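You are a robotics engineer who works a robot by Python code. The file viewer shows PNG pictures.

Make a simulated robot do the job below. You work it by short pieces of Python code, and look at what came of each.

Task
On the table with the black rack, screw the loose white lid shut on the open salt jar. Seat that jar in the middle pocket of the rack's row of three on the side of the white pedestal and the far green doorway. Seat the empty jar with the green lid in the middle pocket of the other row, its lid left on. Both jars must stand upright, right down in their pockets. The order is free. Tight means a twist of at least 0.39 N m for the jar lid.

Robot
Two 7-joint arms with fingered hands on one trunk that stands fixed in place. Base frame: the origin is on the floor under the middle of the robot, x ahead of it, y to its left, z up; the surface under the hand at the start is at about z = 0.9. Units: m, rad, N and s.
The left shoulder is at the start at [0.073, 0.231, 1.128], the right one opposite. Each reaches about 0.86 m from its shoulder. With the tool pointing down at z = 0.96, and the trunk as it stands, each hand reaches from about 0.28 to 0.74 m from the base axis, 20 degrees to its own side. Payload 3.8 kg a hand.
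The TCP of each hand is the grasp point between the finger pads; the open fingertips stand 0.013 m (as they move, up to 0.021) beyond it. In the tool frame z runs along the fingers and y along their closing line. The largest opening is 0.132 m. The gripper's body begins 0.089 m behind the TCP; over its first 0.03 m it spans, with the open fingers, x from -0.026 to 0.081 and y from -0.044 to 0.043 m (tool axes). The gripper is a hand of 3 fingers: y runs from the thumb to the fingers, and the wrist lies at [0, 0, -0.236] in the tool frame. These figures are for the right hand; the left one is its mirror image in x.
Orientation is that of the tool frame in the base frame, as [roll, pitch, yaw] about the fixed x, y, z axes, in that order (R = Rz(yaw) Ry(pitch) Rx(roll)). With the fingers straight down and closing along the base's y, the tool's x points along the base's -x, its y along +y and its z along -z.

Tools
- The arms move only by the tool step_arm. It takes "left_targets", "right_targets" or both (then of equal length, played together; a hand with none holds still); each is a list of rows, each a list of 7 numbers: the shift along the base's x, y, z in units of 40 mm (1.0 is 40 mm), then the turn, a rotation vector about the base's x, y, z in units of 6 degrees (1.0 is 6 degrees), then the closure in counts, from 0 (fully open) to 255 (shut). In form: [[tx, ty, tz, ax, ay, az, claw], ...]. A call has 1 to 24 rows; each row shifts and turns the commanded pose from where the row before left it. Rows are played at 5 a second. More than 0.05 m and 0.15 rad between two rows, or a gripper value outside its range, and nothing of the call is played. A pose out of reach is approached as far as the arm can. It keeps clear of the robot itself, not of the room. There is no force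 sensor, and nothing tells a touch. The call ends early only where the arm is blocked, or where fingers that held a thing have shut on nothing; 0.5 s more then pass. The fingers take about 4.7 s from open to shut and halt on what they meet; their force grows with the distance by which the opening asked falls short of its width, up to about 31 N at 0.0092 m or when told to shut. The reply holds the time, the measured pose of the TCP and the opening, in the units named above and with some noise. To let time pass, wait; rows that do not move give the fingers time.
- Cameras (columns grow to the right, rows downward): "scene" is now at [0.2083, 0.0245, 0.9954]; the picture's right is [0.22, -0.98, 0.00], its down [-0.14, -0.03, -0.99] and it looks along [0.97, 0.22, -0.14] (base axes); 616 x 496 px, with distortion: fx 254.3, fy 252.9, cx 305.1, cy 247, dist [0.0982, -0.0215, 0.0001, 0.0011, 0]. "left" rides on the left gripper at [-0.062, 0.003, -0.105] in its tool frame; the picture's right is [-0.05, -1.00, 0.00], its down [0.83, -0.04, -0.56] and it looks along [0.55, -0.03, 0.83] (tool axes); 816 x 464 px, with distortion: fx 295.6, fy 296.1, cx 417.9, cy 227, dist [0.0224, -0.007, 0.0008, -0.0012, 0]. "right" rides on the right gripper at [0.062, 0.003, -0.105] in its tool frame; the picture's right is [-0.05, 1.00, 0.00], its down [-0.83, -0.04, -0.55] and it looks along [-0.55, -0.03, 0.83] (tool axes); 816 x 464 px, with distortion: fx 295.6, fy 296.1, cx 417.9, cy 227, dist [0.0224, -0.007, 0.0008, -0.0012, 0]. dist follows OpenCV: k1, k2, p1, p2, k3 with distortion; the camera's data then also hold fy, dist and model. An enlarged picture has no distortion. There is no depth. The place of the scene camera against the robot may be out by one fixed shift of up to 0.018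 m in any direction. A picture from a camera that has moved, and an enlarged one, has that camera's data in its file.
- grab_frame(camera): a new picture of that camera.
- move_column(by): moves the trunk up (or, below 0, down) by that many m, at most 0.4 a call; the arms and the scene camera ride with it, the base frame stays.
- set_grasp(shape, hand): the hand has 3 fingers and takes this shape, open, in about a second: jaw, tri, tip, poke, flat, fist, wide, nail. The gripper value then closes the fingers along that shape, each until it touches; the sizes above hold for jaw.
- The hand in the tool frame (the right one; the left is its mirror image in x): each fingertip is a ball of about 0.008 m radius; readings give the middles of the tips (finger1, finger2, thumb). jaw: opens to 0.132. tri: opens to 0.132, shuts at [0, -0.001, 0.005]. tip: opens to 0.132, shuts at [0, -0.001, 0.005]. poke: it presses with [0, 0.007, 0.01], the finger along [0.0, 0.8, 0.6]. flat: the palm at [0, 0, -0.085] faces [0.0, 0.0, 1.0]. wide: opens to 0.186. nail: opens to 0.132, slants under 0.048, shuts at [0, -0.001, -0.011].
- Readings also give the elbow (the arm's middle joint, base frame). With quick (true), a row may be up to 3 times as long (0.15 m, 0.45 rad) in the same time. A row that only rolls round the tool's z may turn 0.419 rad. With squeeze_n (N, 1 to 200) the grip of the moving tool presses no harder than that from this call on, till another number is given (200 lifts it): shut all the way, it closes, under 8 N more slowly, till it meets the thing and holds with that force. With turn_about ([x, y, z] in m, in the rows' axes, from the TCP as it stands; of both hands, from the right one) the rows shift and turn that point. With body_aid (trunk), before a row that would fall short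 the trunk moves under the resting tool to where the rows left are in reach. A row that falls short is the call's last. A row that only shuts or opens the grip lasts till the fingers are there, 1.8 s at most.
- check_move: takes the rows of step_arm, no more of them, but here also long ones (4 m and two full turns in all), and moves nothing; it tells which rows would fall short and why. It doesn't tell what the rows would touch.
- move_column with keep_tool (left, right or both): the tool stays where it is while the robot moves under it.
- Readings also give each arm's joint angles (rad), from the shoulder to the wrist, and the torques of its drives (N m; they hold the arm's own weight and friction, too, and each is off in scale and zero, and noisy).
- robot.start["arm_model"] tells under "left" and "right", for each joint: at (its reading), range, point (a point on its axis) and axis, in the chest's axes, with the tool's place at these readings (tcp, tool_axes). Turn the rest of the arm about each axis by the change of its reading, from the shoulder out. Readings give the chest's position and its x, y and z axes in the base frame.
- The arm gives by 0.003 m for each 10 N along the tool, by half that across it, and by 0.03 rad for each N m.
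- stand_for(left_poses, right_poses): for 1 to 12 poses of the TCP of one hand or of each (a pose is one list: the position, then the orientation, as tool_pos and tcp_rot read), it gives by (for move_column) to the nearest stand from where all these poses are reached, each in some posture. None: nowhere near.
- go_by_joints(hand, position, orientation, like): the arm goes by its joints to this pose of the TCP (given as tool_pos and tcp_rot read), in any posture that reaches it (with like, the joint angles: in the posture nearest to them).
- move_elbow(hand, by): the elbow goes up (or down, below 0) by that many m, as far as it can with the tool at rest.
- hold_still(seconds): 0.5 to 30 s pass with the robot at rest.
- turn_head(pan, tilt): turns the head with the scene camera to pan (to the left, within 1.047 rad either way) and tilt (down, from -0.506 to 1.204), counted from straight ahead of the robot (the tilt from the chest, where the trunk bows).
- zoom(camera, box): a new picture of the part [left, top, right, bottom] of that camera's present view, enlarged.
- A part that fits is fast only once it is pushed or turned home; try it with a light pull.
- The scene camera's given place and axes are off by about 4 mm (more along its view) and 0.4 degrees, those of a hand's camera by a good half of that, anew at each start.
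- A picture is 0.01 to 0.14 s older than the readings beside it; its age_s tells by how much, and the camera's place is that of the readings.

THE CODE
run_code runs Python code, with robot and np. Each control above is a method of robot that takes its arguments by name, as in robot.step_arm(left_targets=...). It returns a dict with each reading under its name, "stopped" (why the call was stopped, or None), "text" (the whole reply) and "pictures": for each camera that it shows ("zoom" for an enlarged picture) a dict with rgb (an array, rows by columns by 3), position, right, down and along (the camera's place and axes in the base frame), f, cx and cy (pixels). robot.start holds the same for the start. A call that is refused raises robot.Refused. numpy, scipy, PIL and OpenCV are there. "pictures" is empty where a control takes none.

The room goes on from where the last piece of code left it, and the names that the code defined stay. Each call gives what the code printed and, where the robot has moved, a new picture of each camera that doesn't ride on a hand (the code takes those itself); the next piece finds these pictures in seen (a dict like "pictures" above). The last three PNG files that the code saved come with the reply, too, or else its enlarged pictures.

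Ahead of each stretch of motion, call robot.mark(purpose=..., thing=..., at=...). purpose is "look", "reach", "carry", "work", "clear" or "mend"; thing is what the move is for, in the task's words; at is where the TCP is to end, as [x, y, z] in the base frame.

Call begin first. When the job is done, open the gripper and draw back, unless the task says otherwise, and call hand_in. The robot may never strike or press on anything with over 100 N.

Request:
begin()

```text
The code runs in /workdir/runs/start0.
time: 0.0
left_tool_pos: [0.3764, 0.226, 1.2261]
left_tcp_rot: [-3.141, -0.001, 3.141]
left_finger_gap: 0.132
left_shape: jaw
left_fingertips: [[-0.0127, 0.0734, 0.005], [0.0116, 0.0747, 0.0046], [-0.0002, -0.0749, 0.0042]]
left_joint angles: [2.723, 1.384, -1.475, 1.71, -0.836, 2.011, -0.515]
left_joint torques: [10.23, -1.93, 4.87, -2.89, 0.08, 0.01, -0.05]
left_elbow: [0.2276, 0.4436, 1.3172]
right_tool_pos: [0.4351, -0.0556, 1.1985]
right_tcp_rot: [3.139, -0.001, -3.141]
right_finger_gap: 0.1319
right_shape: jaw
right_fingertips: [[0.0121, 0.0743, 0.0049], [-0.0125, 0.0749, 0.0046], [0.0003, -0.0751, 0.0042]]
right_joint angles: [2.747, 0.901, -1.635, 1.435, -0.808, 1.768, 2.69]
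right_joint torques: [9.94, 2.24, 4.37, -3.81, 0.2, 0.22, -0.07]
right_elbow: [0.2931, -0.3049, 1.3557]
trunk travel left (down, up): [-0.404, 0.077]
chest position: [0.0318, -0.0007, 1.1059]
chest axes: [[0.9188, -0.0002, -0.3948], [0.0002, 1.0, 0.0], [0.3948, -0.0001, 0.9188]]
head pan, tilt: [0.222, 0.14]
at 0 s; pictures: scene
```

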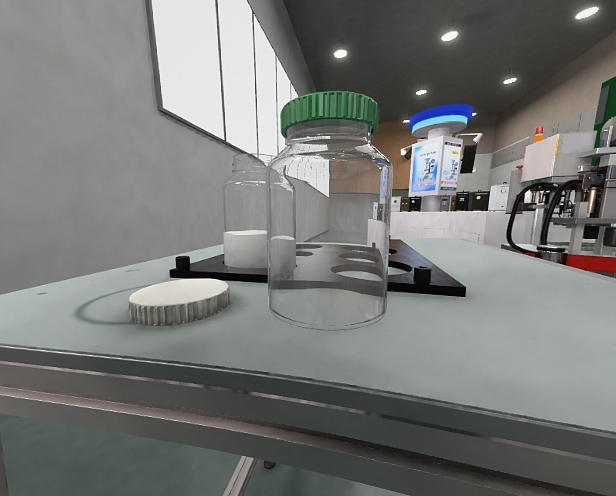

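```python
from PIL import Image
import json
print(robot.start.keys())
print(robot.start['text'])
print(robot.start['arm_model'])
P={}
for c in ['left','right','scene']:
    r=robot.grab_frame(camera=c)
    p=r['pictures'][c]; P[c]=p
    print(c,{k:v for k,v in p.items() if k!='rgb'})
    Image.fromarray(p['rgb']).resize((p['rgb'].shape[1]*2,p['rgb'].shape[0]*2),Image.LANCZOS).save(c+'0.png')
```

```text
dict_keys(['stopped', 'text', 'time', 'left_tool_pos', 'left_tcp_rot', 'left_finger_gap', 'left_shape', 'left_fingertips', 'left_joint angles', 'left_joint torques', 'left_elbow', 'right_tool_pos', 'right_tcp_rot', 'right_finger_gap', 'right_shape', 'right_fingertips', 'right_joint angles', 'right_joint torques', 'right_elbow', 'trunk travel left (down, up)', 'chest position', 'chest axes', 'head pan, tilt', 'pictures', 'arm_model'])
time: 0.0
left_tool_pos: [0.3764, 0.226, 1.2261]
left_tcp_rot: [-3.141, -0.001, 3.141]
left_finger_gap: 0.132
left_shape: jaw
left_fingertips: [[-0.0127, 0.0734, 0.005], [0.0116, 0.0747, 0.0046], [-0.0002, -0.0749, 0.0042]]
left_joint angles: [2.723, 1.384, -1.475, 1.71, -0.836, 2.011, -0.515]
left_joint torques: [10.23, -1.93, 4.87, -2.89, 0.08, 0.01, -0.05]
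left_elbow: [0.2276, 0.4436, 1.3172]
right_tool_pos: [0.4351, -0.0556, 1.1985]
right_tcp_rot: [3.139, -0.001, -3.141]
right_finger_gap: 0.1319
right_shape: jaw
right_fingertips: [[0.0121, 0.0743, 0.0049], [-0.0125, 0.0749, 0.0046], [0.0003, -0.0751, 0.0042]]
right_joint angles: [2.747, 0.901, -1.635, 1.435, -0.808, 1.768, 2.69]
right_joint torques: [9.94, 2.24, 4.37, -3.81, 0.2, 0.22, -0.07]
right_elbow: [0.2931, -0.3049, 1.3557]
trunk travel left (down, up): [-0.404, 0.077]
chest position: [0.0318, -0.0007, 1.1059]
chest axes: [[0.9188, -0.0002, -0.3948], [0.0002, 1.0, 0.0], [0.3948, -0.0001, 0.9188]]
head pan, tilt: [0.222, 0.14]
{'left': {'at': [2.72271, 1.38335, -1.47463, 1.71007, -0.83654, 2.00992, -0.514], 'range': [[-1.15192, 2.96706], [-0.40143, 2.56563], [-2.56563, 2.56563], [0.03491, 2.51327], [-2.86234, 2.86234], [-2.00713, 2.00713], [-3.00197, 3.00197]], 'point': [[0.02, 0.1739, 0.0], [0.0283, 0.2314, 0.0373], [0.0467, 0.3008, 0.1021], [0.0977, 0.4422, 0.273], [0.1274, 0.3854, 0.3494], [0.1761, 0.2261, 0.4643], [0.1978, 0.226, 0.4137]], 'axis': [[0.0, -0.9553, -0.2955], [-0.9135, -0.1202, 0.3887], [-0.1905, -0.7177, -0.6698], [0.9438, 0.0538, -0.3261], [-0.241, 0.7872, -0.5676], [0.8002, 0.4921, 0.3427], [-0.3945, 0.0017, 0.9189]], 'slides': [False, False, False, False, False, False, False], 'tcp': [0.2694, 0.2257, 0.2471], 'tool_axes': [[-0.9189, -0.0005, -0.3945], [0.0002, 1.0, -0.0017], [0.3945, -0.0017, -0.9189]]}, 'right': {'at': [2.74697, 0.90129, -1.63555, 1.43518, -0.80879, 1.76767, 2.68903], 'range': [[-1.15192, 2.96706], [-0.40143, 2.56563], [-2.56563, 2.56563], [0.03491, 2.51327], [-2.86234, 2.86234], [-2.00713, 2.00713], [-3.00197, 3.00197]], 'point': [[0.02, -0.1739, 0.0], [0.0278, -0.2313, 0.0375], [0.0585, -0.2618, 0.124], [0.1383, -0.3054, 0.3327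], [0.1767, -0.2344, 0.3912], [0.2408, -0.056, 0.462], [0.2625, -0.056, 0.4115]], 'axis': [[0.0, -0.9553, 0.2955], [0.9231, -0.1136, -0.3674], [0.3171, -0.3154, 0.8944], [-0.9071, 0.1743, 0.3831], [0.3171, 0.8816, 0.3497], [-0.8265, 0.4377, -0.354], [0.3942, 0.001, -0.919]], 'slides': [False, False, False, False, False, False, False], 'tcp': [0.334, -0.0558, 0.2448], 'tool_axes': [[-0.919, 0.0005, -0.3942], [0.0001, 1.0, 0.0011], [0.3942, 0.001, -0.919]]}}
left {'position': array([0.4398, 0.2297, 1.3313]), 'right': array([ 0.0524, -0.9986,  0.0016]), 'down': array([-0.8302, -0.0427,  0.5558]), 'along': array([-0.555 , -0.0305, -0.8313]), 'f': 295.6, 'cx': 417.9, 'cy': 227.0, 'fy': 296.1, 'dist': array([ 0.0224, -0.007 ,  0.0008, -0.0012,  0.    ]), 'model': 'radial', 'age_s': 0.048}
right {'position': array([ 0.3728, -0.0531,  1.3033]), 'right': array([0.0513, 0.9987, 0.0011]), 'down': array([ 0.8303, -0.0433,  0.5556]), 'along': array([ 0.5549, -0.0276, -0.8315]), 'f': 295.6, 'cx': 417.9, 'cy': 227.0, 'fy': 296.1, 'dist': array([ 0.0224, -0.007 ,  0.0008, -0.0012,  0.    ]), 'model': 'radial', 'age_s': 0.032}
scene {'position': array([0.2083, 0.0245, 0.9954]), 'right': array([ 0.2191, -0.9757,  0.    ]), 'down': array([-0.1366, -0.0307, -0.9902]), 'along': array([ 0.9661,  0.217 , -0.14  ]), 'f': 254.3, 'cx': 305.1, 'cy': 247.0, 'fy': 252.9, 'dist': array([ 0.0982, -0.0215,  0.0001,  0.0011,  0.    ]), 'model': 'radial', 'age_s': 0.045}
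at 0 s; pictures: left0.png, right0.png, scene0.png
```

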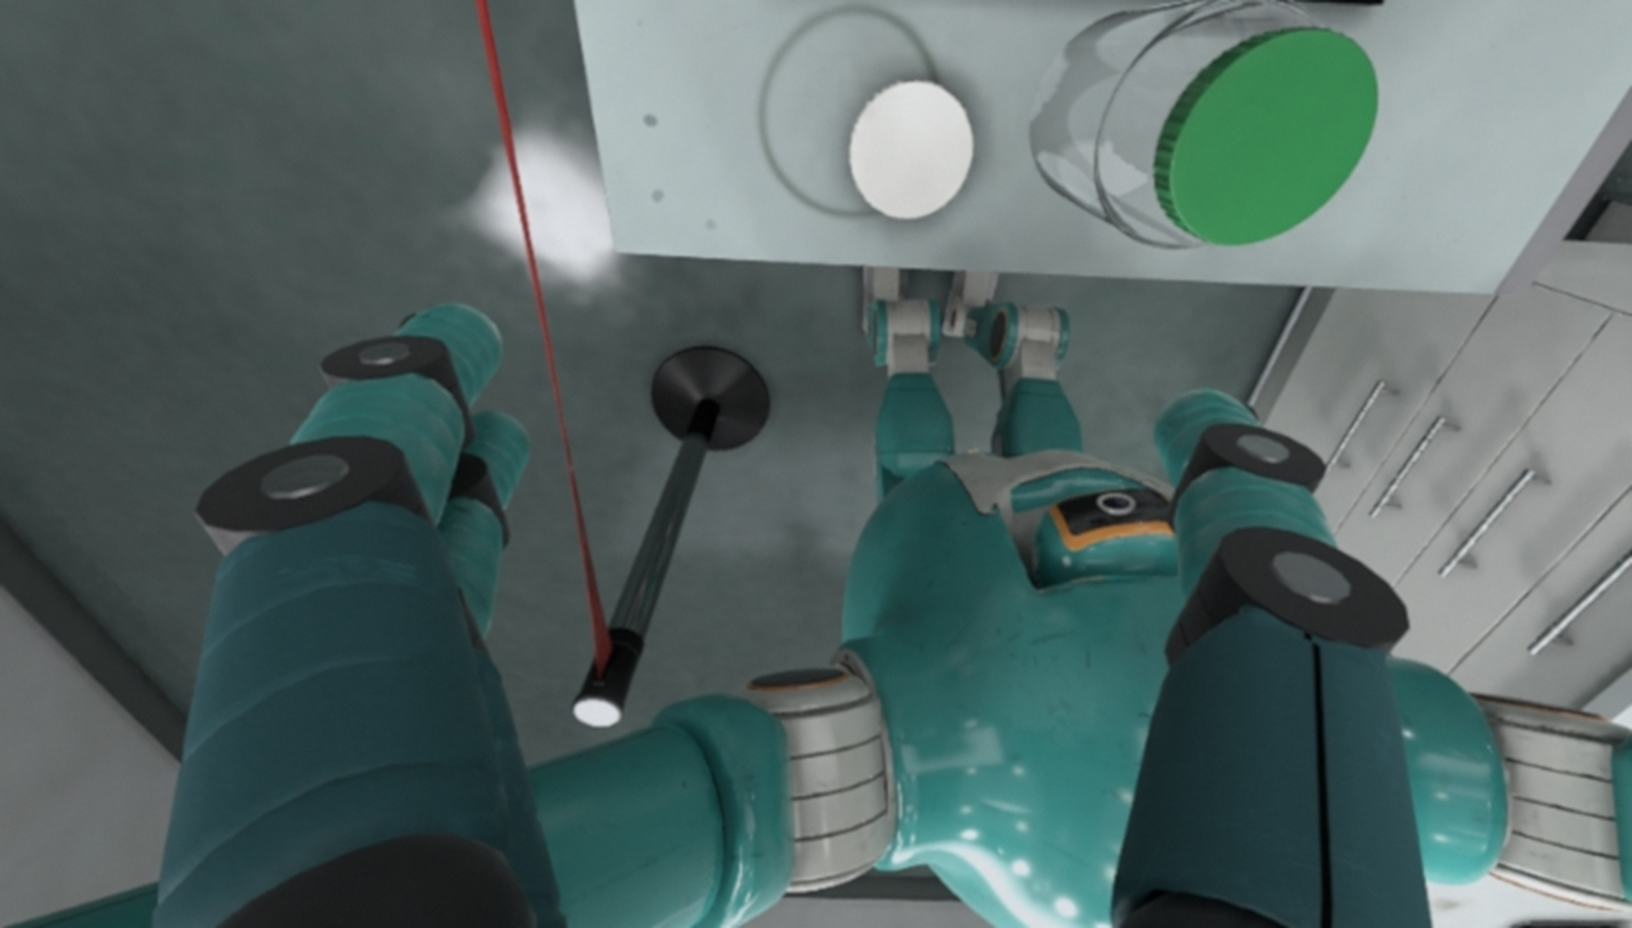

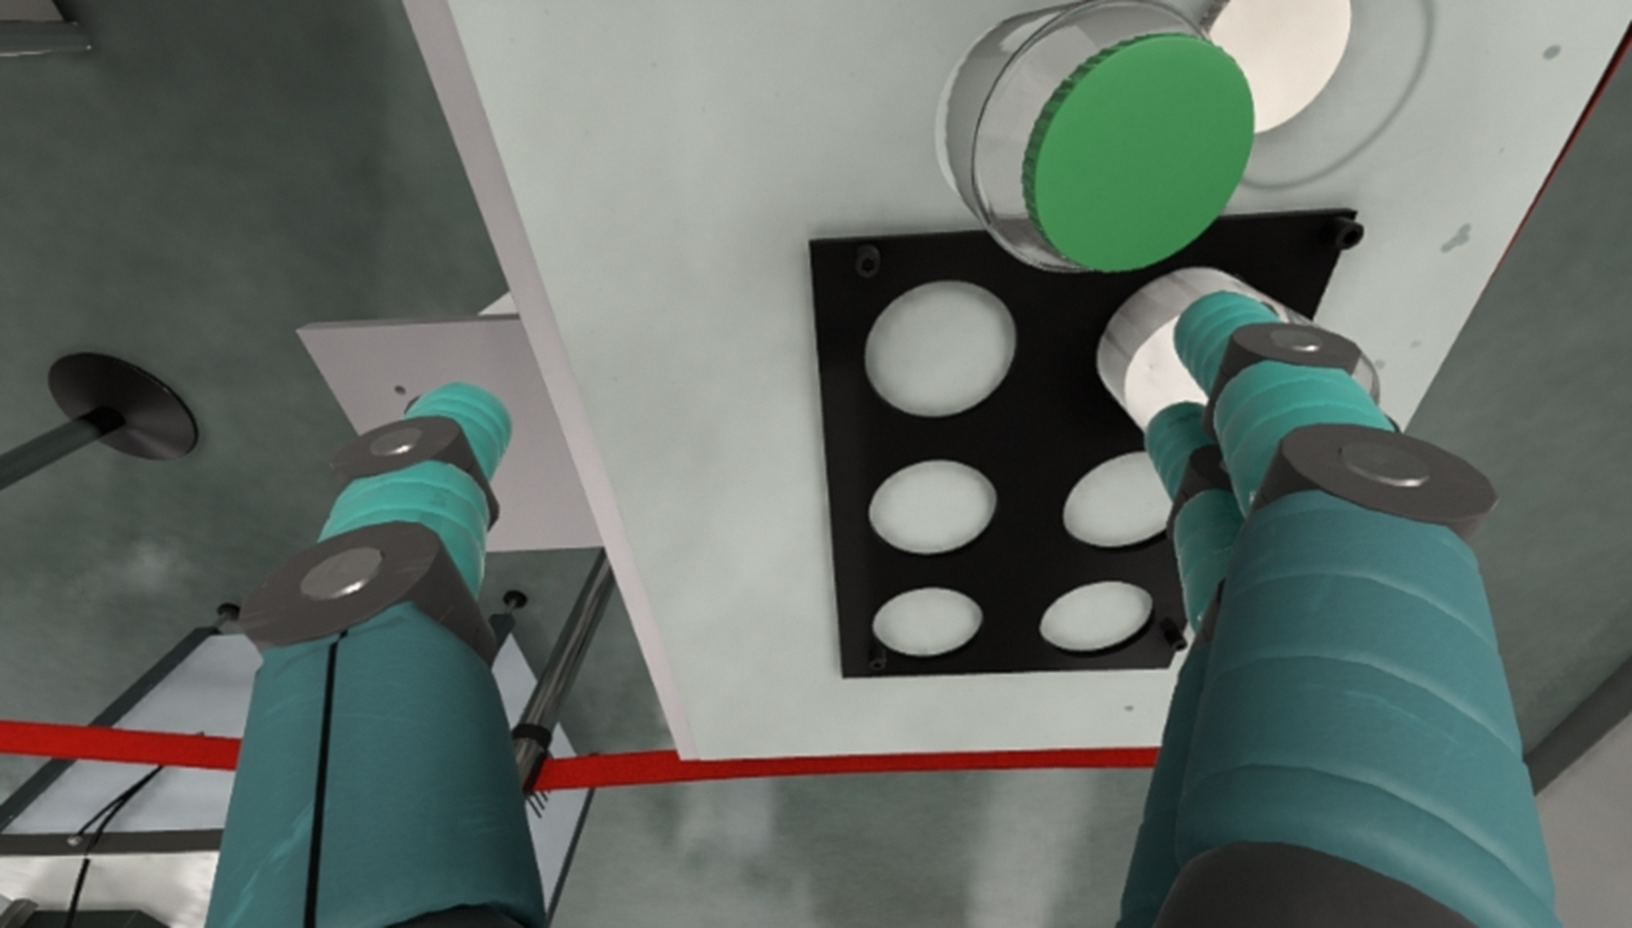

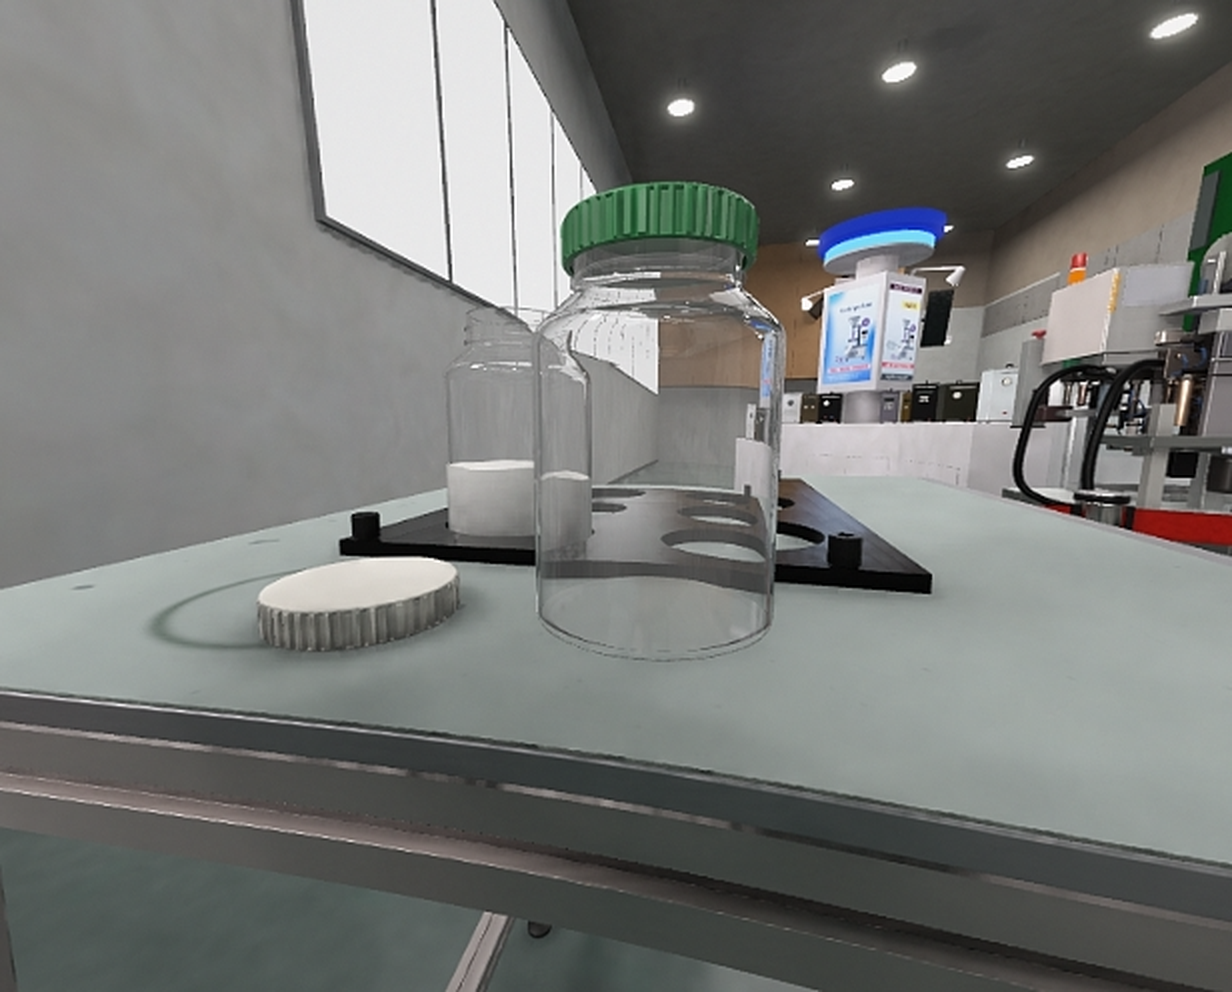

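```python
import cv2
from scipy.spatial.transform import Rotation as Rot
from scipy.optimize import least_squares
np.set_printoptions(precision=4,suppress=True)
def KD(p):
    K=np.array([[p['f'],0,p['cx']],[0,p.get('fy',p['f']),p['cy']],[0,0,1.]])
    D=np.array(p.get('dist',np.zeros(5)),float)
    return K,D
def RC(p):
    R=np.array([p['right'],p['down'],p['along']],float)
    u,s,vt=np.linalg.svd(R); return u@vt
def ray(p,uv):
    K,D=KD(p)
    uv=np.array(uv,float).reshape(-1,1,2)
    n=cv2.undistortPointsIter(uv,K,D,None,None,(cv2.TERM_CRITERIA_COUNT|cv2.TERM_CRITERIA_EPS,100,1e-9)).reshape(-1,2)
    d=np.c_[n,np.ones(len(n))]@RC(p)
    return d/np.linalg.norm(d,axis=1,keepdims=True)
def onz(p,uv,z):
    d=ray(p,uv); o=np.array(p['position'])
    return o+d*((z-o[2])/d[:,2])[:,None]
def proj(p,X):
    K,D=KD(p)
    X=(np.array(X,float).reshape(-1,3)-np.array(p['position']))@RC(p).T
    uv,_=cv2.projectPoints(X,np.zeros(3),np.zeros(3),K,D)
    return uv.reshape(-1,2)
def Z(cam,box,name):
    r=robot.zoom(camera=cam,box=box); p=r['pictures']['zoom']
    Image.fromarray(p['rgb']).save(name+'.png'); P[name]=p
    print(name,p['rgb'].shape,{k:v for k,v in p.items() if k!='rgb'})
    return p
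Z('scene',[380,40,616,280],'zs_land')
Z('scene',[200,70,420,340],'zs_jars')
Z('scene',[100,230,280,350],'zs_lid')
```

```text
zs_land (500, 616, 3) {'position': array([0.2083, 0.0245, 0.9954]), 'right': array([ 0.2191, -0.9757,  0.    ]), 'down': array([-0.1366, -0.0307, -0.9902]), 'along': array([ 0.9661,  0.217 , -0.14  ]), 'f': 554.0, 'cx': -17.1, 'cy': 428.9, 'age_s': 0.045}
zs_jars (500, 616, 3) {'position': array([0.2083, 0.0245, 0.9954]), 'right': array([ 0.2191, -0.9757,  0.    ]), 'down': array([-0.1366, -0.0307, -0.9902]), 'along': array([ 0.9661,  0.217 , -0.14  ]), 'f': 483.2, 'cx': 299.3, 'cy': 325.0, 'age_s': 0.045}
zs_lid (500, 616, 3) {'position': array([0.2083, 0.0245, 0.9954]), 'right': array([ 0.2191, -0.9757,  0.    ]), 'down': array([-0.1366, -0.0307, -0.9902]), 'along': array([ 0.9661,  0.217 , -0.14  ]), 'f': 916.7, 'cx': 705.1, 'cy': 97.3, 'age_s': 0.045}
at 0 s; pictures: zs_land.png, zs_jars.png, zs_lid.png
```

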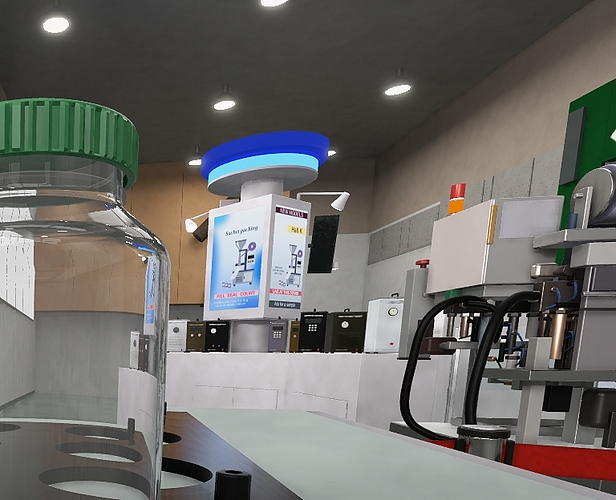

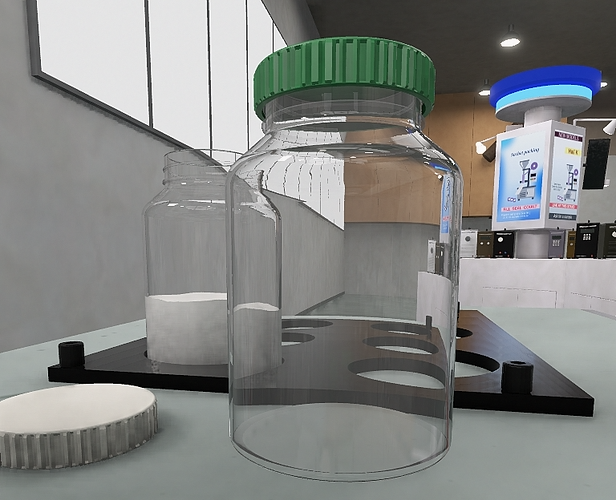

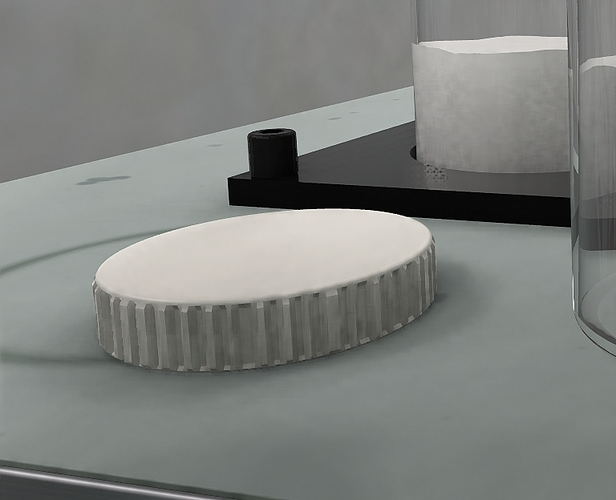

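```python
Z('right',[390,90,700,350],'zr_rack')
Z('right',[450,0,720,150],'zr_green')
Z('left',[400,0,710,140],'zl_lid')
```

```text
zr_rack (459, 816, 3) {'position': array([ 0.3728, -0.0531,  1.3033]), 'right': array([0.0513, 0.9987, 0.0011]), 'down': array([ 0.8303, -0.0433,  0.5556]), 'along': array([ 0.5549, -0.0276, -0.8315]), 'f': 525.0, 'cx': 184.9, 'cy': 241.9, 'age_s': 0.032}
zr_green (459, 816, 3) {'position': array([ 0.3728, -0.0531,  1.3033]), 'right': array([0.0513, 0.9987, 0.0011]), 'down': array([ 0.8303, -0.0433,  0.5556]), 'along': array([ 0.5549, -0.0276, -0.8315]), 'f': 905.1, 'cx': -98.0, 'cy': 689.8, 'age_s': 0.032}
zl_lid (459, 816, 3) {'position': array([0.4398, 0.2297, 1.3313]), 'right': array([ 0.0524, -0.9986,  0.0016]), 'down': array([-0.8302, -0.0427,  0.5558]), 'along': array([-0.555 , -0.0305, -0.8313]), 'f': 786.8, 'cx': 47.3, 'cy': 623.9, 'age_s': 0.048}
at 0 s; pictures: zr_rack.png, zr_green.png, zl_lid.png
```

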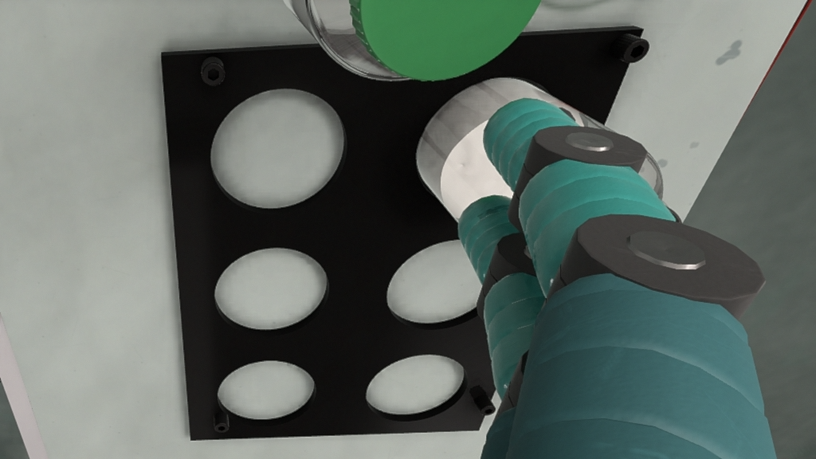

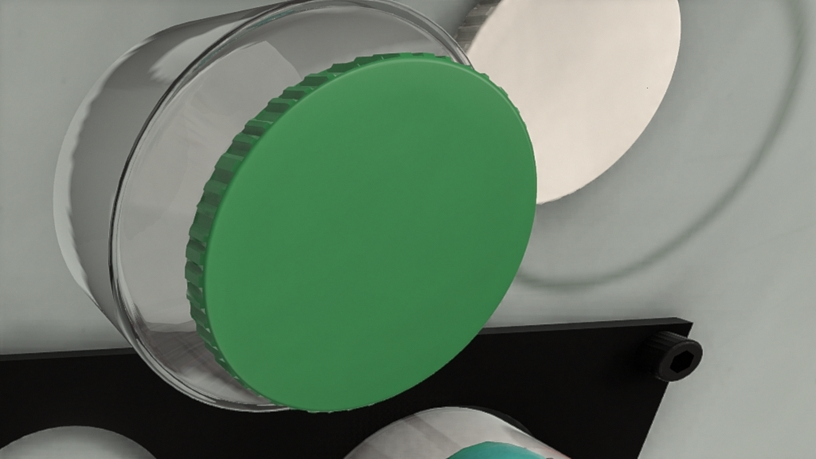

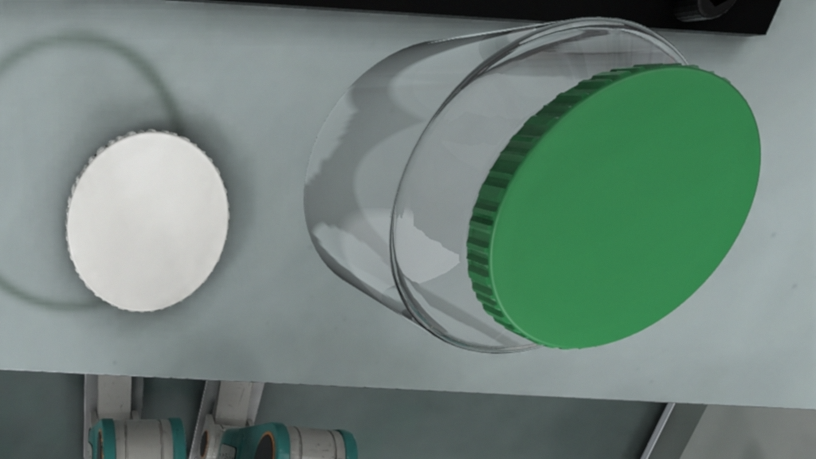

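```python
def tri(obs):
    A=np.zeros((3,3));b=np.zeros(3)
    for p,uv in obs:
        d=ray(p,uv)[0];M=np.eye(3)-np.outer(d,d);A+=M;b+=M@np.array(p['position'])
    X=np.linalg.solve(A,b)
    return X,[np.round(proj(p,X)[0]-uv,1) for p,uv in obs]
def fitc(Q):
    Q=np.array(Q)[:,:2]
    s=np.linalg.lstsq(np.c_[2*Q,np.ones(len(Q))],(Q**2).sum(1),rcond=None)[0]
    c=s[:2];r=np.sqrt(s[2]+c@c)
    return c,r,np.std(np.linalg.norm(Q-c,axis=1))
def fit3(obs,x0):
    def f(x):
        return np.concatenate([np.linalg.norm(onz(p,uv,x[2])[:,:2]-x[:2],axis=1)-x[3] for p,uv in obs])
    s=least_squares(f,x0); return s.x,np.std(s.fun)
print('rack corner',tri([(P['zl_lid'],(767,34)),(P['zr_rack'],(162,55))]))
print('rack corner scene',tri([(P['zs_jars'],(594,398)),(P['zl_lid'],(767,34)),(P['zr_rack'],(162,55))]))
gR=[(537,190),(520,118),(470,70),(410,58),(340,77),(280,120),(235,180),(208,250),(210,320),(250,385),(330,411),(420,383),(490,318),(525,255)]
gL=[(761,160),(748,103),(700,69),(640,72),(580,102),(530,155),(500,210),(492,270),(515,327),(565,348),(640,329),(710,275),(750,210)]
print('green top',fit3([(P['zr_green'],gR),(P['zl_lid'],gL)],[.4,.05,1.07,.04]))
wL=[(229,215),(220,172),(195,143),(155,131),(110,145),(80,180),(67,230),(80,275),(110,303),(145,311),(185,298),(217,262)]
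wR=[(681,35),(671,90),(640,143),(595,186),(545,204),(476,40),(502,3)]
print('white top',fit3([(P['zr_green'],wR),(P['zl_lid'],wL)],[.4,.15,.915,.04]))
for z in [.91,.915,.92]: print(z,fitc(onz(P['zl_lid'],wL,z)),fitc(onz(P['zr_green'],wR,z)))
p=P['zr_rack'];g=cv2.cvtColor(p['rgb'],cv2.COLOR_RGB2GRAY)
cs,_=cv2.findContours((g>70).astype(np.uint8),cv2.RETR_LIST,cv2.CHAIN_APPROX_NONE)
for c in cs:
    a=cv2.contourArea(c)
    if 2000<a<20000:
        c=c.reshape(-1,2); print(c.mean(0),a,fitc(onz(p,c,.905)))
print(onz(p,[(162,55),(191,439),(479,430),(643,30)],.91))
```

```text
rack corner (array([ 0.4746, -0.0752,  0.9122]), [array([-8.9, 11.3]), array([-0.9,  5.9])])
rack corner scene (array([ 0.4734, -0.0712,  0.9223]), [array([3.3, 3.9]), array([-1.7, 12.8]), array([4.2, 7.7])])
green top (array([0.4149, 0.0553, 1.0663, 0.0381]), np.float64(0.0024344245303678665))
white top (array([0.3905, 0.1792, 0.918 , 0.0383]), np.float64(0.0019241411526675879))
0.91 (array([0.3912, 0.1779]), np.float64(0.0388321092451048), np.float64(0.00019380983401684026)) (array([0.3858, 0.1864]), np.float64(0.03919417523705128), np.float64(0.0005716652730064336))
0.915 (array([0.3917, 0.1785]), np.float64(0.03837124870338767), np.float64(0.00019150969357040578)) (array([0.3856, 0.1833]), np.float64(0.03869590196935615), np.float64(0.0005643977256760775))
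0.92 (array([0.3923, 0.1791]), np.float64(0.03791038816166804), np.float64(0.0001892095531239649)) (array([0.3855, 0.1803]), np.float64(0.038197628701659096), np.float64(0.0005571301783457236))
[265.5091 389.5364] 4233.0 (array([0.8448, 0.0138]), np.float64(0.050038199735719), np.float64(0.0018662825888743674))
[414.7137 383.9515] 4270.5 (array([0.8445, 0.1794]), np.float64(0.04966792986393478), np.float64(0.0019318268203321349))
[270.6484 288.0842] 6946.5 (array([0.6997, 0.0136]), np.float64(0.05157578701814224), np.float64(0.0012989453113674203))
[277.4817 147.9042] 12161.5 (array([0.5541, 0.0133]), np.float64(0.052739948365074445), np.float64(0.000740458650696723))
[[ 0.471  -0.0744  0.91  ]
 [ 0.9204 -0.0735  0.91  ]
 [ 0.9213  0.2683  0.91  ]
 [ 0.4714  0.2681  0.91  ]]
at 0 s; pictures: none, as the robot has not moved
```

```python
Z('scene',[540,60,616,200],'zs_door')
Z('scene',[205,140,315,285],'zs_salt')
Z('scene',[270,80,390,160],'zs_glid')
```

```text
zs_door (500, 616, 3) {'position': array([0.2083, 0.0245, 0.9954]), 'right': array([ 0.2191, -0.9757,  0.    ]), 'down': array([-0.1366, -0.0307, -0.9902]), 'along': array([ 0.9661,  0.217 , -0.14  ]), 'f': 982.4, 'cx': -506.7, 'cy': 667.6, 'age_s': 0.045}
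zs_salt (500, 616, 3) {'position': array([0.2083, 0.0245, 0.9954]), 'right': array([ 0.2191, -0.9757,  0.    ]), 'down': array([-0.1366, -0.0307, -0.9902]), 'along': array([ 0.9661,  0.217 , -0.14  ]), 'f': 883.8, 'cx': 462.3, 'cy': 367.8, 'age_s': 0.045}
zs_glid (500, 616, 3) {'position': array([0.2083, 0.0245, 0.9954]), 'right': array([ 0.2191, -0.9757,  0.    ]), 'down': array([-0.1366, -0.0307, -0.9902]), 'along': array([ 0.9661,  0.217 , -0.14  ]), 'f': 1329.5, 'cx': 181.5, 'cy': 897.4, 'age_s': 0.045}
at 0 s; pictures: zs_door.png, zs_salt.png, zs_glid.png
```

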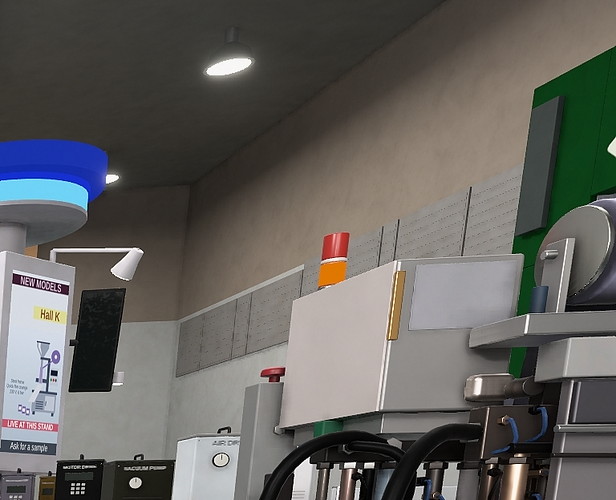

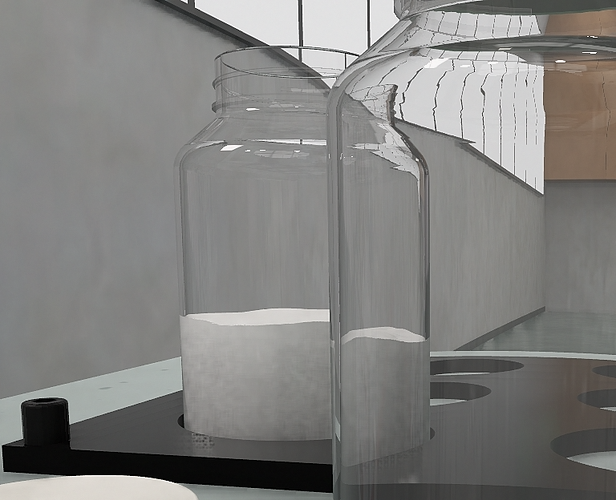

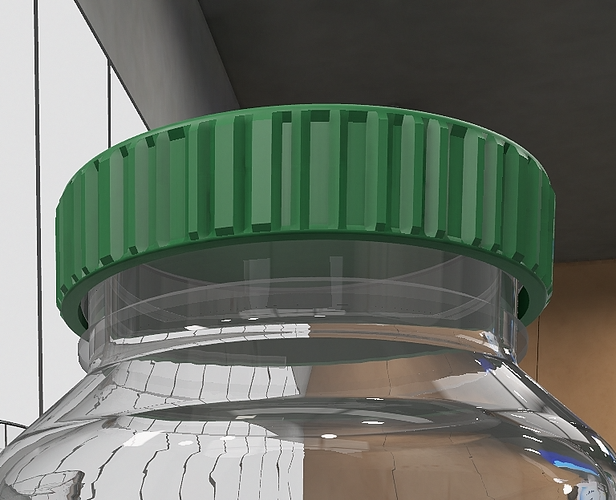

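```python
AM=robot.start['arm_model']
S=dict(robot.start)
def Rm(rpy): return Rot.from_euler('xyz',rpy).as_matrix()
def pose(h,s=None):
    s=s or S
    return np.array(s[h+'_tool_pos'],float),Rm(s[h+'_tcp_rot'])
def fk(h,q,s=None):
    s=s or S
    m=AM[h];R=np.eye(3);t=np.zeros(3);pts=[];ax=[]
    for i in range(7):
        a=np.array(m['axis'][i]);a/=np.linalg.norm(a);p=np.array(m['point'][i])
        pts.append(R@p+t);ax.append(R@a)
        Ri=Rot.from_rotvec(a*(q[i]-m['at'][i])).as_matrix()
        t=R@(p-Ri@p)+t;R=R@Ri
    C=np.array(s['chest axes']).T;c=np.array(s['chest position'])
    return C@(R@np.array(m['tcp'])+t)+c, C@R@np.array(m['tool_axes']).T, np.array(pts)@C.T+c, np.array(ax)@C.T
for h in ['left','right']:
    a=fk(h,S[h+'_joint angles']);print(a[0],a[1],a[2],sep='\n')
def Rside(phi,tilt,h='right'):
    phi,tilt=np.radians([phi,tilt])
    z=np.array([np.cos(phi)*np.cos(tilt),np.sin(phi)*np.cos(tilt),-np.sin(tilt)])
    y=np.array([np.sin(phi),-np.cos(phi),0])*(1 if h=='right' else -1)
    return np.c_[np.cross(y,z),y,z]
def Rdown(a):
    return Rot.from_euler('z',a,degrees=True).as_matrix()@np.diag([-1.,1,-1])
def ik(h,p,R,q0,ez=None):
    rg=np.array(AM[h]['range'])
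    def f(q):
        a=fk(h,q)
        e=[(a[0]-p)*10,Rot.from_matrix(a[1]@R.T).as_rotvec()*3,0.01*(q-q0)]
        if ez is not None:e.append([0.5*(a[2][3][2]-ez)])
        return np.concatenate(e)
    s=least_squares(f,np.clip(q0,rg[:,0]+1e-4,rg[:,1]-1e-4),bounds=(rg[:,0],rg[:,1]))
    return s.x,np.linalg.norm(s.fun[:6]),fk(h,s.x)[2][3]
qr=np.array(S['right_joint angles']);ql=np.array(S['left_joint angles'])
for ez in [None,1.2,1.1,1.0]:
    print(ez,ik('right',np.array([.553,.178,.97]),Rside(95,8),qr,ez))
print(ik('right',np.array([.698,.013,.97]),Rside(55,8),qr))
print(ik('left',np.array([.39,.18,.915]),Rdown(105),ql))
print(ik('left',np.array([.553,.178,1.07]),Rdown(105),ql))
# jar sizes from scene camera
def tang(p,uvL,uvR):
    d=ray(p,[uvL,uvR]);a=np.arctan2(d[:,1],d[:,0]);return np.degrees(a.mean()),np.sin(abs(a[0]-a[1])/2)
o=P['scene']['position']
for nm,c,L,Rr,pp in [('salt',(.553,.178),(181,330),(430,345),'zs_salt'),('green',(.414,.055),(228,300),(458,300),'zs_jars'),('glid',(.414,.055),(56,250),(554,240),'zs_glid'),('wlid',(.39,.18),(95,310),(437,270),'zs_lid')]:
    b,s_=tang(P[pp],L,Rr);D=np.array(c)-o[:2];print(nm,b,np.degrees(np.arctan2(D[1],D[0])),s_*np.linalg.norm(D),np.linalg.norm(D))
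```

```text
[0.3767 0.2253 1.2266]
[[-1.      0.0003 -0.0012]
 [ 0.0003  1.     -0.0014]
 [ 0.0012 -0.0013 -1.    ]]
[[0.0502 0.1732 1.098 ]
 [0.0726 0.2307 1.129 ]
 [0.115  0.3001 1.1813]
 [0.2293 0.4416 1.3181]
 [0.2868 0.3848 1.3766]
 [0.3769 0.2256 1.463 ]
 [0.3768 0.2255 1.408 ]]
[ 0.435  -0.0564  1.1991]
[[-1.      0.0011 -0.0013]
 [ 0.0011  1.      0.0013]
 [ 0.0013  0.0013 -1.    ]]
[[ 0.0501 -0.1746  1.098 ]
 [ 0.0721 -0.232   1.1294]
 [ 0.1345 -0.2625  1.1967]
 [ 0.2902 -0.3061  1.357 ]
 [ 0.3485 -0.2351  1.3956]
 [ 0.4353 -0.0567  1.4354]
 [ 0.4353 -0.0566  1.3805]]
None (array([ 1.7522,  0.6133, -1.3931,  1.2421, -0.0502,  0.6393,  3.002 ]), np.float64(7.713835525631217e-05), array([ 0.3939, -0.2867,  1.0629]))
1.2 (array([ 2.2547,  0.4474, -2.3526,  1.2321,  1.2284,  0.982 ,  2.3235]), np.float64(0.0003529438933251267), array([ 0.3924, -0.2039,  1.1888]))
1.1 (array([ 1.8787,  0.6216, -1.6198,  1.2426,  0.3058,  0.6569,  2.775 ]), np.float64(0.00012695909918384408), array([ 0.3986, -0.2786,  1.0975]))
1.0 (array([ 1.7507,  0.6129, -1.3913,  1.2418, -0.0518,  0.6395,  3.002 ]), np.float64(0.0026948888474330524), array([ 0.3938, -0.2867,  1.0624]))
(array([ 1.5763,  0.9117, -1.2343,  1.4598, -0.0202,  0.0663,  3.002 ]), np.float64(0.00014033836688081454), array([ 0.357 , -0.3893,  1.0513]))
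(array([ 2.2976,  1.3311, -1.8038,  2.2603, -1.3297,  1.2397,  1.5685]), np.float64(0.0001722413918670638), array([0.2883, 0.4463, 1.2415]))
(array([ 2.5182,  1.0517, -1.8637,  1.3936, -0.989 ,  1.5522,  1.0085]), np.float64(7.37844453465729e-05), array([0.3176, 0.3621, 1.2957]))
salt 22.57069711305991 24.004116016923096 0.051253951017881126 0.3773331949351925
green 7.75236988169982 8.434035221634979 0.047912488097993346 0.20794888795086158
glid 7.7993834265079744 8.434035221634979 0.03595119415070419 0.20794888795086158
wlid 38.49687704398568 40.55711903347031 0.037241155710883135 0.23915505430577877
at 0 s; pictures: none, as the robot has not moved
```

```python
def camof(n):
    if n in('left','right','scene'): return n
    return {'l':'left','r':'right','s':'scene'}[n[1]]
CAL={c:np.zeros(6) for c in['left','right','scene']}
def cor(n,cal=None):
    p=dict(P[n]);c=camof(n);x=(cal or CAL)[c]
    R=RC(p)
    p['position']=np.array(p['position'])+(x[:3] if c=='scene' else R.T@x[:3])
    R2=Rot.from_rotvec(x[3:]).as_matrix().T@R
    p['right'],p['down'],p['along']=R2
    return p
V=dict(zt=.9,th=.012,x0=.471,y0=-.074,x1=.471,y1=.268,hb=.014,bx=.485,by=.255,cx=.485,cy=-.04,s1x=.48,s1y=.33,
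       gx=.414,gy=.055,gz=1.066,gr=.037,wx=.39,wy=.18,wh=.016,wr=.038,jx=.553,jy=.178,jr=.05,gR=.049,gro=.038,wro=.0385)
OBS=[]
def opt(n,uv,fn,sig=1.5): OBS.append(('p',n,np.array(uv,float),fn,sig))
def ocirc(n,uv,fn,sig=1.5): OBS.append(('c',n,np.array(uv,float),fn,sig*max(1,np.sqrt(len(uv)/5))))
def osil(n,uv,fn,sig=1.5): OBS.append(('s',n,np.array(uv,float),fn,sig))
opt('zs_jars',(594,398),lambda v:(v['x0'],v['y0'],v['zt']+v['th']))
opt('zs_jars',(593,416),lambda v:(v['x0'],v['y0'],v['zt']))
opt('zr_rack',(162,56),lambda v:(v['x0'],v['y0'],v['zt']+v['th']),2)
opt('zl_lid',(767,34),lambda v:(v['x0'],v['y0'],v['zt']+v['th']),2)
opt('zs_lid',(228,178),lambda v:(v['x1'],v['y1'],v['zt']+v['th']))
opt('zs_lid',(229,205),lambda v:(v['x1'],v['y1'],v['zt']))
opt('zr_green',(693,323),lambda v:(v['x1'],v['y1'],v['zt']+v['th']))
opt('zr_green',(682,360),lambda v:(v['bx'],v['by'],v['zt']+v['th']+v['hb']))
opt('zs_lid',(272,132),lambda v:(v['bx'],v['by'],v['zt']+v['th']+v['hb']))
opt('zr_rack',(212,74),lambda v:(v['cx'],v['cy'],v['zt']+v['th']+v['hb']))
opt('zs_jars',(517,364),lambda v:(v['cx'],v['cy'],v['zt']+v['th']+v['hb']))
opt('zs_lid',(103,180),lambda v:(v['s1x'],v['s1y'],v['zt']),2)
opt('zr_rack',(729,52),lambda v:(v['s1x'],v['s1y'],v['zt']),2)
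ocirc('zr_green',gR,lambda v:(v['gx'],v['gy'],v['gz'],v['gr']),2)
ocirc('zl_lid',gL,lambda v:(v['gx'],v['gy'],v['gz'],v['gr']),2)
ocirc('zs_glid',[(100,153),(160,127),(230,110),(310,103),(390,107),(460,121),(520,147)],lambda v:(v['gx'],v['gy'],v['gz'],v['gr']),3)
ocirc('zr_green',wR,lambda v:(v['wx'],v['wy'],v['zt']+v['wh'],v['wr']),2)
ocirc('zl_lid',wL,lambda v:(v['wx'],v['wy'],v['zt']+v['wh'],v['wr']))
ocirc('zs_lid',[(96,276),(140,243),(220,219),(330,208),(400,215),(431,235),(400,266),(320,289),(220,302),(140,299)],lambda v:(v['wx'],v['wy'],v['zt']+v['wh'],v['wr']),2)
osil('zs_salt',[(181,330),(430,345),(175,170),(428,190)],lambda v:(v['jx'],v['jy'],v['jr']),2)
osil('zs_jars',[(228,300),(458,300),(227,190),(463,190)],lambda v:(v['gx'],v['gy'],v['gR']),2)
osil('zs_glid',[(56,250),(554,240)],lambda v:(v['gx'],v['gy'],v['gro']),2)
osil('zs_lid',[(95,310),(437,270)],lambda v:(v['wx'],v['wy'],v['wro']),2)
osil('zl_lid',[(480,33),(370,296)],lambda v:(v['gx'],v['gy'],v['gR']),2)
osil('zr_green',[(220,17),(110,322)],lambda v:(v['gx'],v['gy'],v['gR']),2)
osil('zr_rack',[(440,200),(570,104)],lambda v:(v['jx'],v['jy'],v['jr']),2)
TH=np.linspace(0,2*np.pi,181)
def circ(c): return np.c_[c[0]+c[3]*np.cos(TH),c[1]+c[3]*np.sin(TH),np.full(len(TH),c[2])]
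def resid(o,v,cal):
    k,n,uv,fn,sig=o;p=cor(n,cal);g=fn(v)
    if k=='p': return (proj(p,g)[0]-uv)/sig
    if k=='c':
        q=proj(p,circ(g));m=(q[1:]+q[:-1])/2;t=q[1:]-q[:-1];t/=np.linalg.norm(t,axis=1,keepdims=True)
        i=np.argmin(((uv[:,None]-m[None])**2).sum(2),1);d=uv-m[i]
        return (d[:,0]*t[i,1]-d[:,1]*t[i,0])/sig
    d=ray(p,uv);h=np.linalg.norm(d[:,:2],axis=1);D=np.array(g[:2])-p['position'][:2]
    dist=np.abs(d[:,0]*D[1]-d[:,1]*D[0])/h
    return (dist-g[2])/(np.linalg.norm(D)/h)*p['f']/sig
def BA(show=True):
    global V,CAL
    ks=list(V);cs=list(CAL);v0=np.array([V[k] for k in ks])
    def un(x): return dict(zip(ks,x)),{c:x[len(ks)+6*i:len(ks)+6*i+6] for i,c in enumerate(cs)}
    def f(x):
        v,cal=un(x)
        e=[resid(o,v,cal) for o in OBS]
        for c in cs: e.append(cal[c]/(np.array([.01]*3+[.006]*3) if c=='scene' else np.array([.002,.002,.003]+[.004]*3)))
        e.append([(v['zt']-.9)/.005]);e.append((x[:len(ks)]-v0)/.1)
        return np.concatenate(e)
    s=least_squares(f,np.r_[v0,np.concatenate([CAL[c] for c in cs])],x_scale=.001,diff_step=None,loss='soft_l1',f_scale=2)
    V,CAL=un(s.x);sd=np.sqrt(np.diag(np.linalg.inv(s.jac.T@s.jac)))
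    print(' '.join(f'{k}={V[k]:.4f}({d*1000:.1f})' for k,d in zip(ks,sd)));print(CAL,s.cost)
    if show:
        for o in OBS:
            r=resid(o,V,CAL)
            if np.abs(r).max()>1.5: print(o[0],o[1],o[2].ravel()[:2],np.round(r*o[4],1))
BA()
```

```text
zt=0.9020(3.5) th=0.0100(0.6) x0=0.4749(2.3) y0=-0.0755(2.3) x1=0.4733(2.4) y1=0.2644(2.6) hb=0.0154(0.7) bx=0.4838(2.4) by=0.2532(2.5) cx=0.4851(2.4) cy=-0.0385(2.1) s1x=0.4955(2.8) s1y=0.3422(3.4) gx=0.4152(2.0) gy=0.0550(1.6) gz=1.0653(2.4) gr=0.0376(0.3) wx=0.3891(2.1) wy=0.1798(1.9) wh=0.0153(0.8) wr=0.0381(0.4) jx=0.5530(3.6) jy=0.1735(2.4) jr=0.0524(0.7) gR=0.0515(0.6) gro=0.0386(0.4) wro=0.0388(0.5)
{'left': array([-0.0003,  0.0017,  0.0019, -0.0011, -0.0025,  0.0011]), 'right': array([-0.0001,  0.0019,  0.0039, -0.0007, -0.0002, -0.0014]), 'scene': array([-0.0146,  0.0006, -0.0076, -0.0006,  0.0024, -0.0004])} 9.60912625620822
at 0 s; pictures: none, as the robot has not moved
```

```python
p=cor('zr_rack');g=cv2.cvtColor(p['rgb'],cv2.COLOR_RGB2GRAY)
cs,_=cv2.findContours((g>65).astype(np.uint8),cv2.RETR_LIST,cv2.CHAIN_APPROX_NONE)
def fitpocket(p,c,r=None):
    A=onz(p,c,V['zt'])[:,:2];B=onz(p,c,V['zt']+V['th'])[:,:2]
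    f=lambda x:np.maximum(np.linalg.norm(A-x[:2],axis=1),np.linalg.norm(B-x[:2],axis=1))-(r or x[2])
    s=least_squares(f,np.r_[A.mean(0),.055],loss='soft_l1',f_scale=.0005);return s.x,np.std(s.fun)
for c in cs:
    if 2000<cv2.contourArea(c)<20000: print(fitpocket(p,c.reshape(-1,2)))
print('left mid',fitpocket(p,np.array([(455,241),(425,249),(400,268),(387,292),(393,312),(425,323),(455,320),(474,311)]),.0545))
def overlay(n,circles=(),pts=(),name=None,sc=2):
    p=cor(n);im=cv2.resize(p['rgb'],None,fx=sc,fy=sc,interpolation=cv2.INTER_CUBIC)
    for c in circles:
        for q in proj(p,circ(c))[::3]: cv2.circle(im,tuple(int(round(t)) for t in np.clip((q+.5)*sc-.5,-1e4,1e4)),1,(255,0,0),-1)
    for X in pts:
        q=proj(p,X)[0];cv2.drawMarker(im,tuple(int(round(t)) for t in (q+.5)*sc-.5),(255,255,0),cv2.MARKER_CROSS,12,1)
    Image.fromarray(im).save((name or n+'_o')+'.png')
overlay('zs_salt',[(V['jx'],V['jy'],1.0635,.034),(V['jx'],V['jy'],.912,.0555)])
overlay('zs_jars',[(V['gx'],V['gy'],1.0635,.034),(V['gx'],V['gy'],.902,.051),(V['gx'],V['gy'],1.05,.0385),(.553,.012,.912,.055),(.698,.012,.912,.055),(.698,.175,.912,.055)])
from scipy.interpolate import CubicSpline,PchipInterpolator
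from scipy.spatial.transform import Slerp
def path(p0,R0,wps,vmax=.03,wmax=.12,n=None,ease=True):
    ps=[np.array(p0,float)]+[np.array(w[0],float) for w in wps];Rs=[R0]+[w[1] for w in wps]
    rs=Rot.from_matrix(np.array(Rs))
    L=[max(np.linalg.norm(ps[i+1]-ps[i])/vmax,(rs[i+1]*rs[i].inv()).magnitude()/wmax,1e-3) for i in range(len(wps))]
    t=np.r_[0,np.cumsum(L)]
    n=n or int(np.ceil(t[-1]+(2 if ease else 0)))
    w=np.ones(n)
    if ease:
        k=np.arange(n);w=np.minimum(1,np.minimum((k+1)/3,(n-k)/3))
    u=np.clip(np.cumsum(w)/w.sum()*t[-1],0,t[-1])
    return list(zip(PchipInterpolator(t,np.array(ps))(u),Slerp(t,rs)(u).as_matrix()))
def torows(p0,R0,tr,g):
    g=np.broadcast_to(g,len(tr));rows=[]
    for (p,R),c in zip(tr,g):
        rows.append([float(v) for v in np.r_[(p-p0)/.04,Rot.from_matrix(R@R0.T).as_rotvec()/np.radians(6),c]]);p0,R0=p,R
    return rows
CMD={h:pose(h) for h in['left','right']};GR={'left':0,'right':0}
trR=path(*CMD['right'],[((.55,-.02,1.09),Slerp([0,1],Rot.from_matrix([CMD['right'][1],Rside(97,8)]))(.6).as_matrix()),((.572,.065,.98),Rside(97,8))],n=20)
trL=path(*CMD['left'],[((.389,.19,1.02),Rdown(105))],n=20)
r=robot.check_move(left_targets=torows(*CMD['left'],trL,0),right_targets=torows(*CMD['right'],trR,0));print(r)
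```

```text
(array([0.845 , 0.0131, 0.0539]), np.float64(0.0004344607878070668))
(array([0.8442, 0.1772, 0.054 ]), np.float64(0.00044190458820429285))
(array([0.7011, 0.0127, 0.054 ]), np.float64(0.00032365155658318703))
(array([0.6799, 0.3694, 0.0355]), np.float64(0.011126494117665786))
(array([0.557 , 0.0125, 0.0539]), np.float64(0.00024096864979884422))
left mid (array([0.702 , 0.1782, 0.055 ]), np.float64(0.000933458152411892))
{'stopped': None, 'text': 'every row is in reach\nleft fingertips at the last pose, as now bent (base frame): [[0.315, 0.182, 1.015], [0.321, 0.159, 1.015], [0.462, 0.209, 1.017]]\nright fingertips at the last pose, as now bent (base frame): [[0.645, 0.08, 0.991], [0.645, 0.077, 0.967], [0.497, 0.059, 0.979]]', 'every row is in reach': '', 'left fingertips at the last pose, as now bent (base frame)': [[0.315, 0.182, 1.015], [0.321, 0.159, 1.015], [0.462, 0.209, 1.017]], 'right fingertips at the last pose, as now bent (base frame)': [[0.645, 0.08, 0.991], [0.645, 0.077, 0.967], [0.497, 0.059, 0.979]], 'pictures': {}}
at 0 s; pictures: scene, zs_salt_o.png, zs_jars_o.png
```

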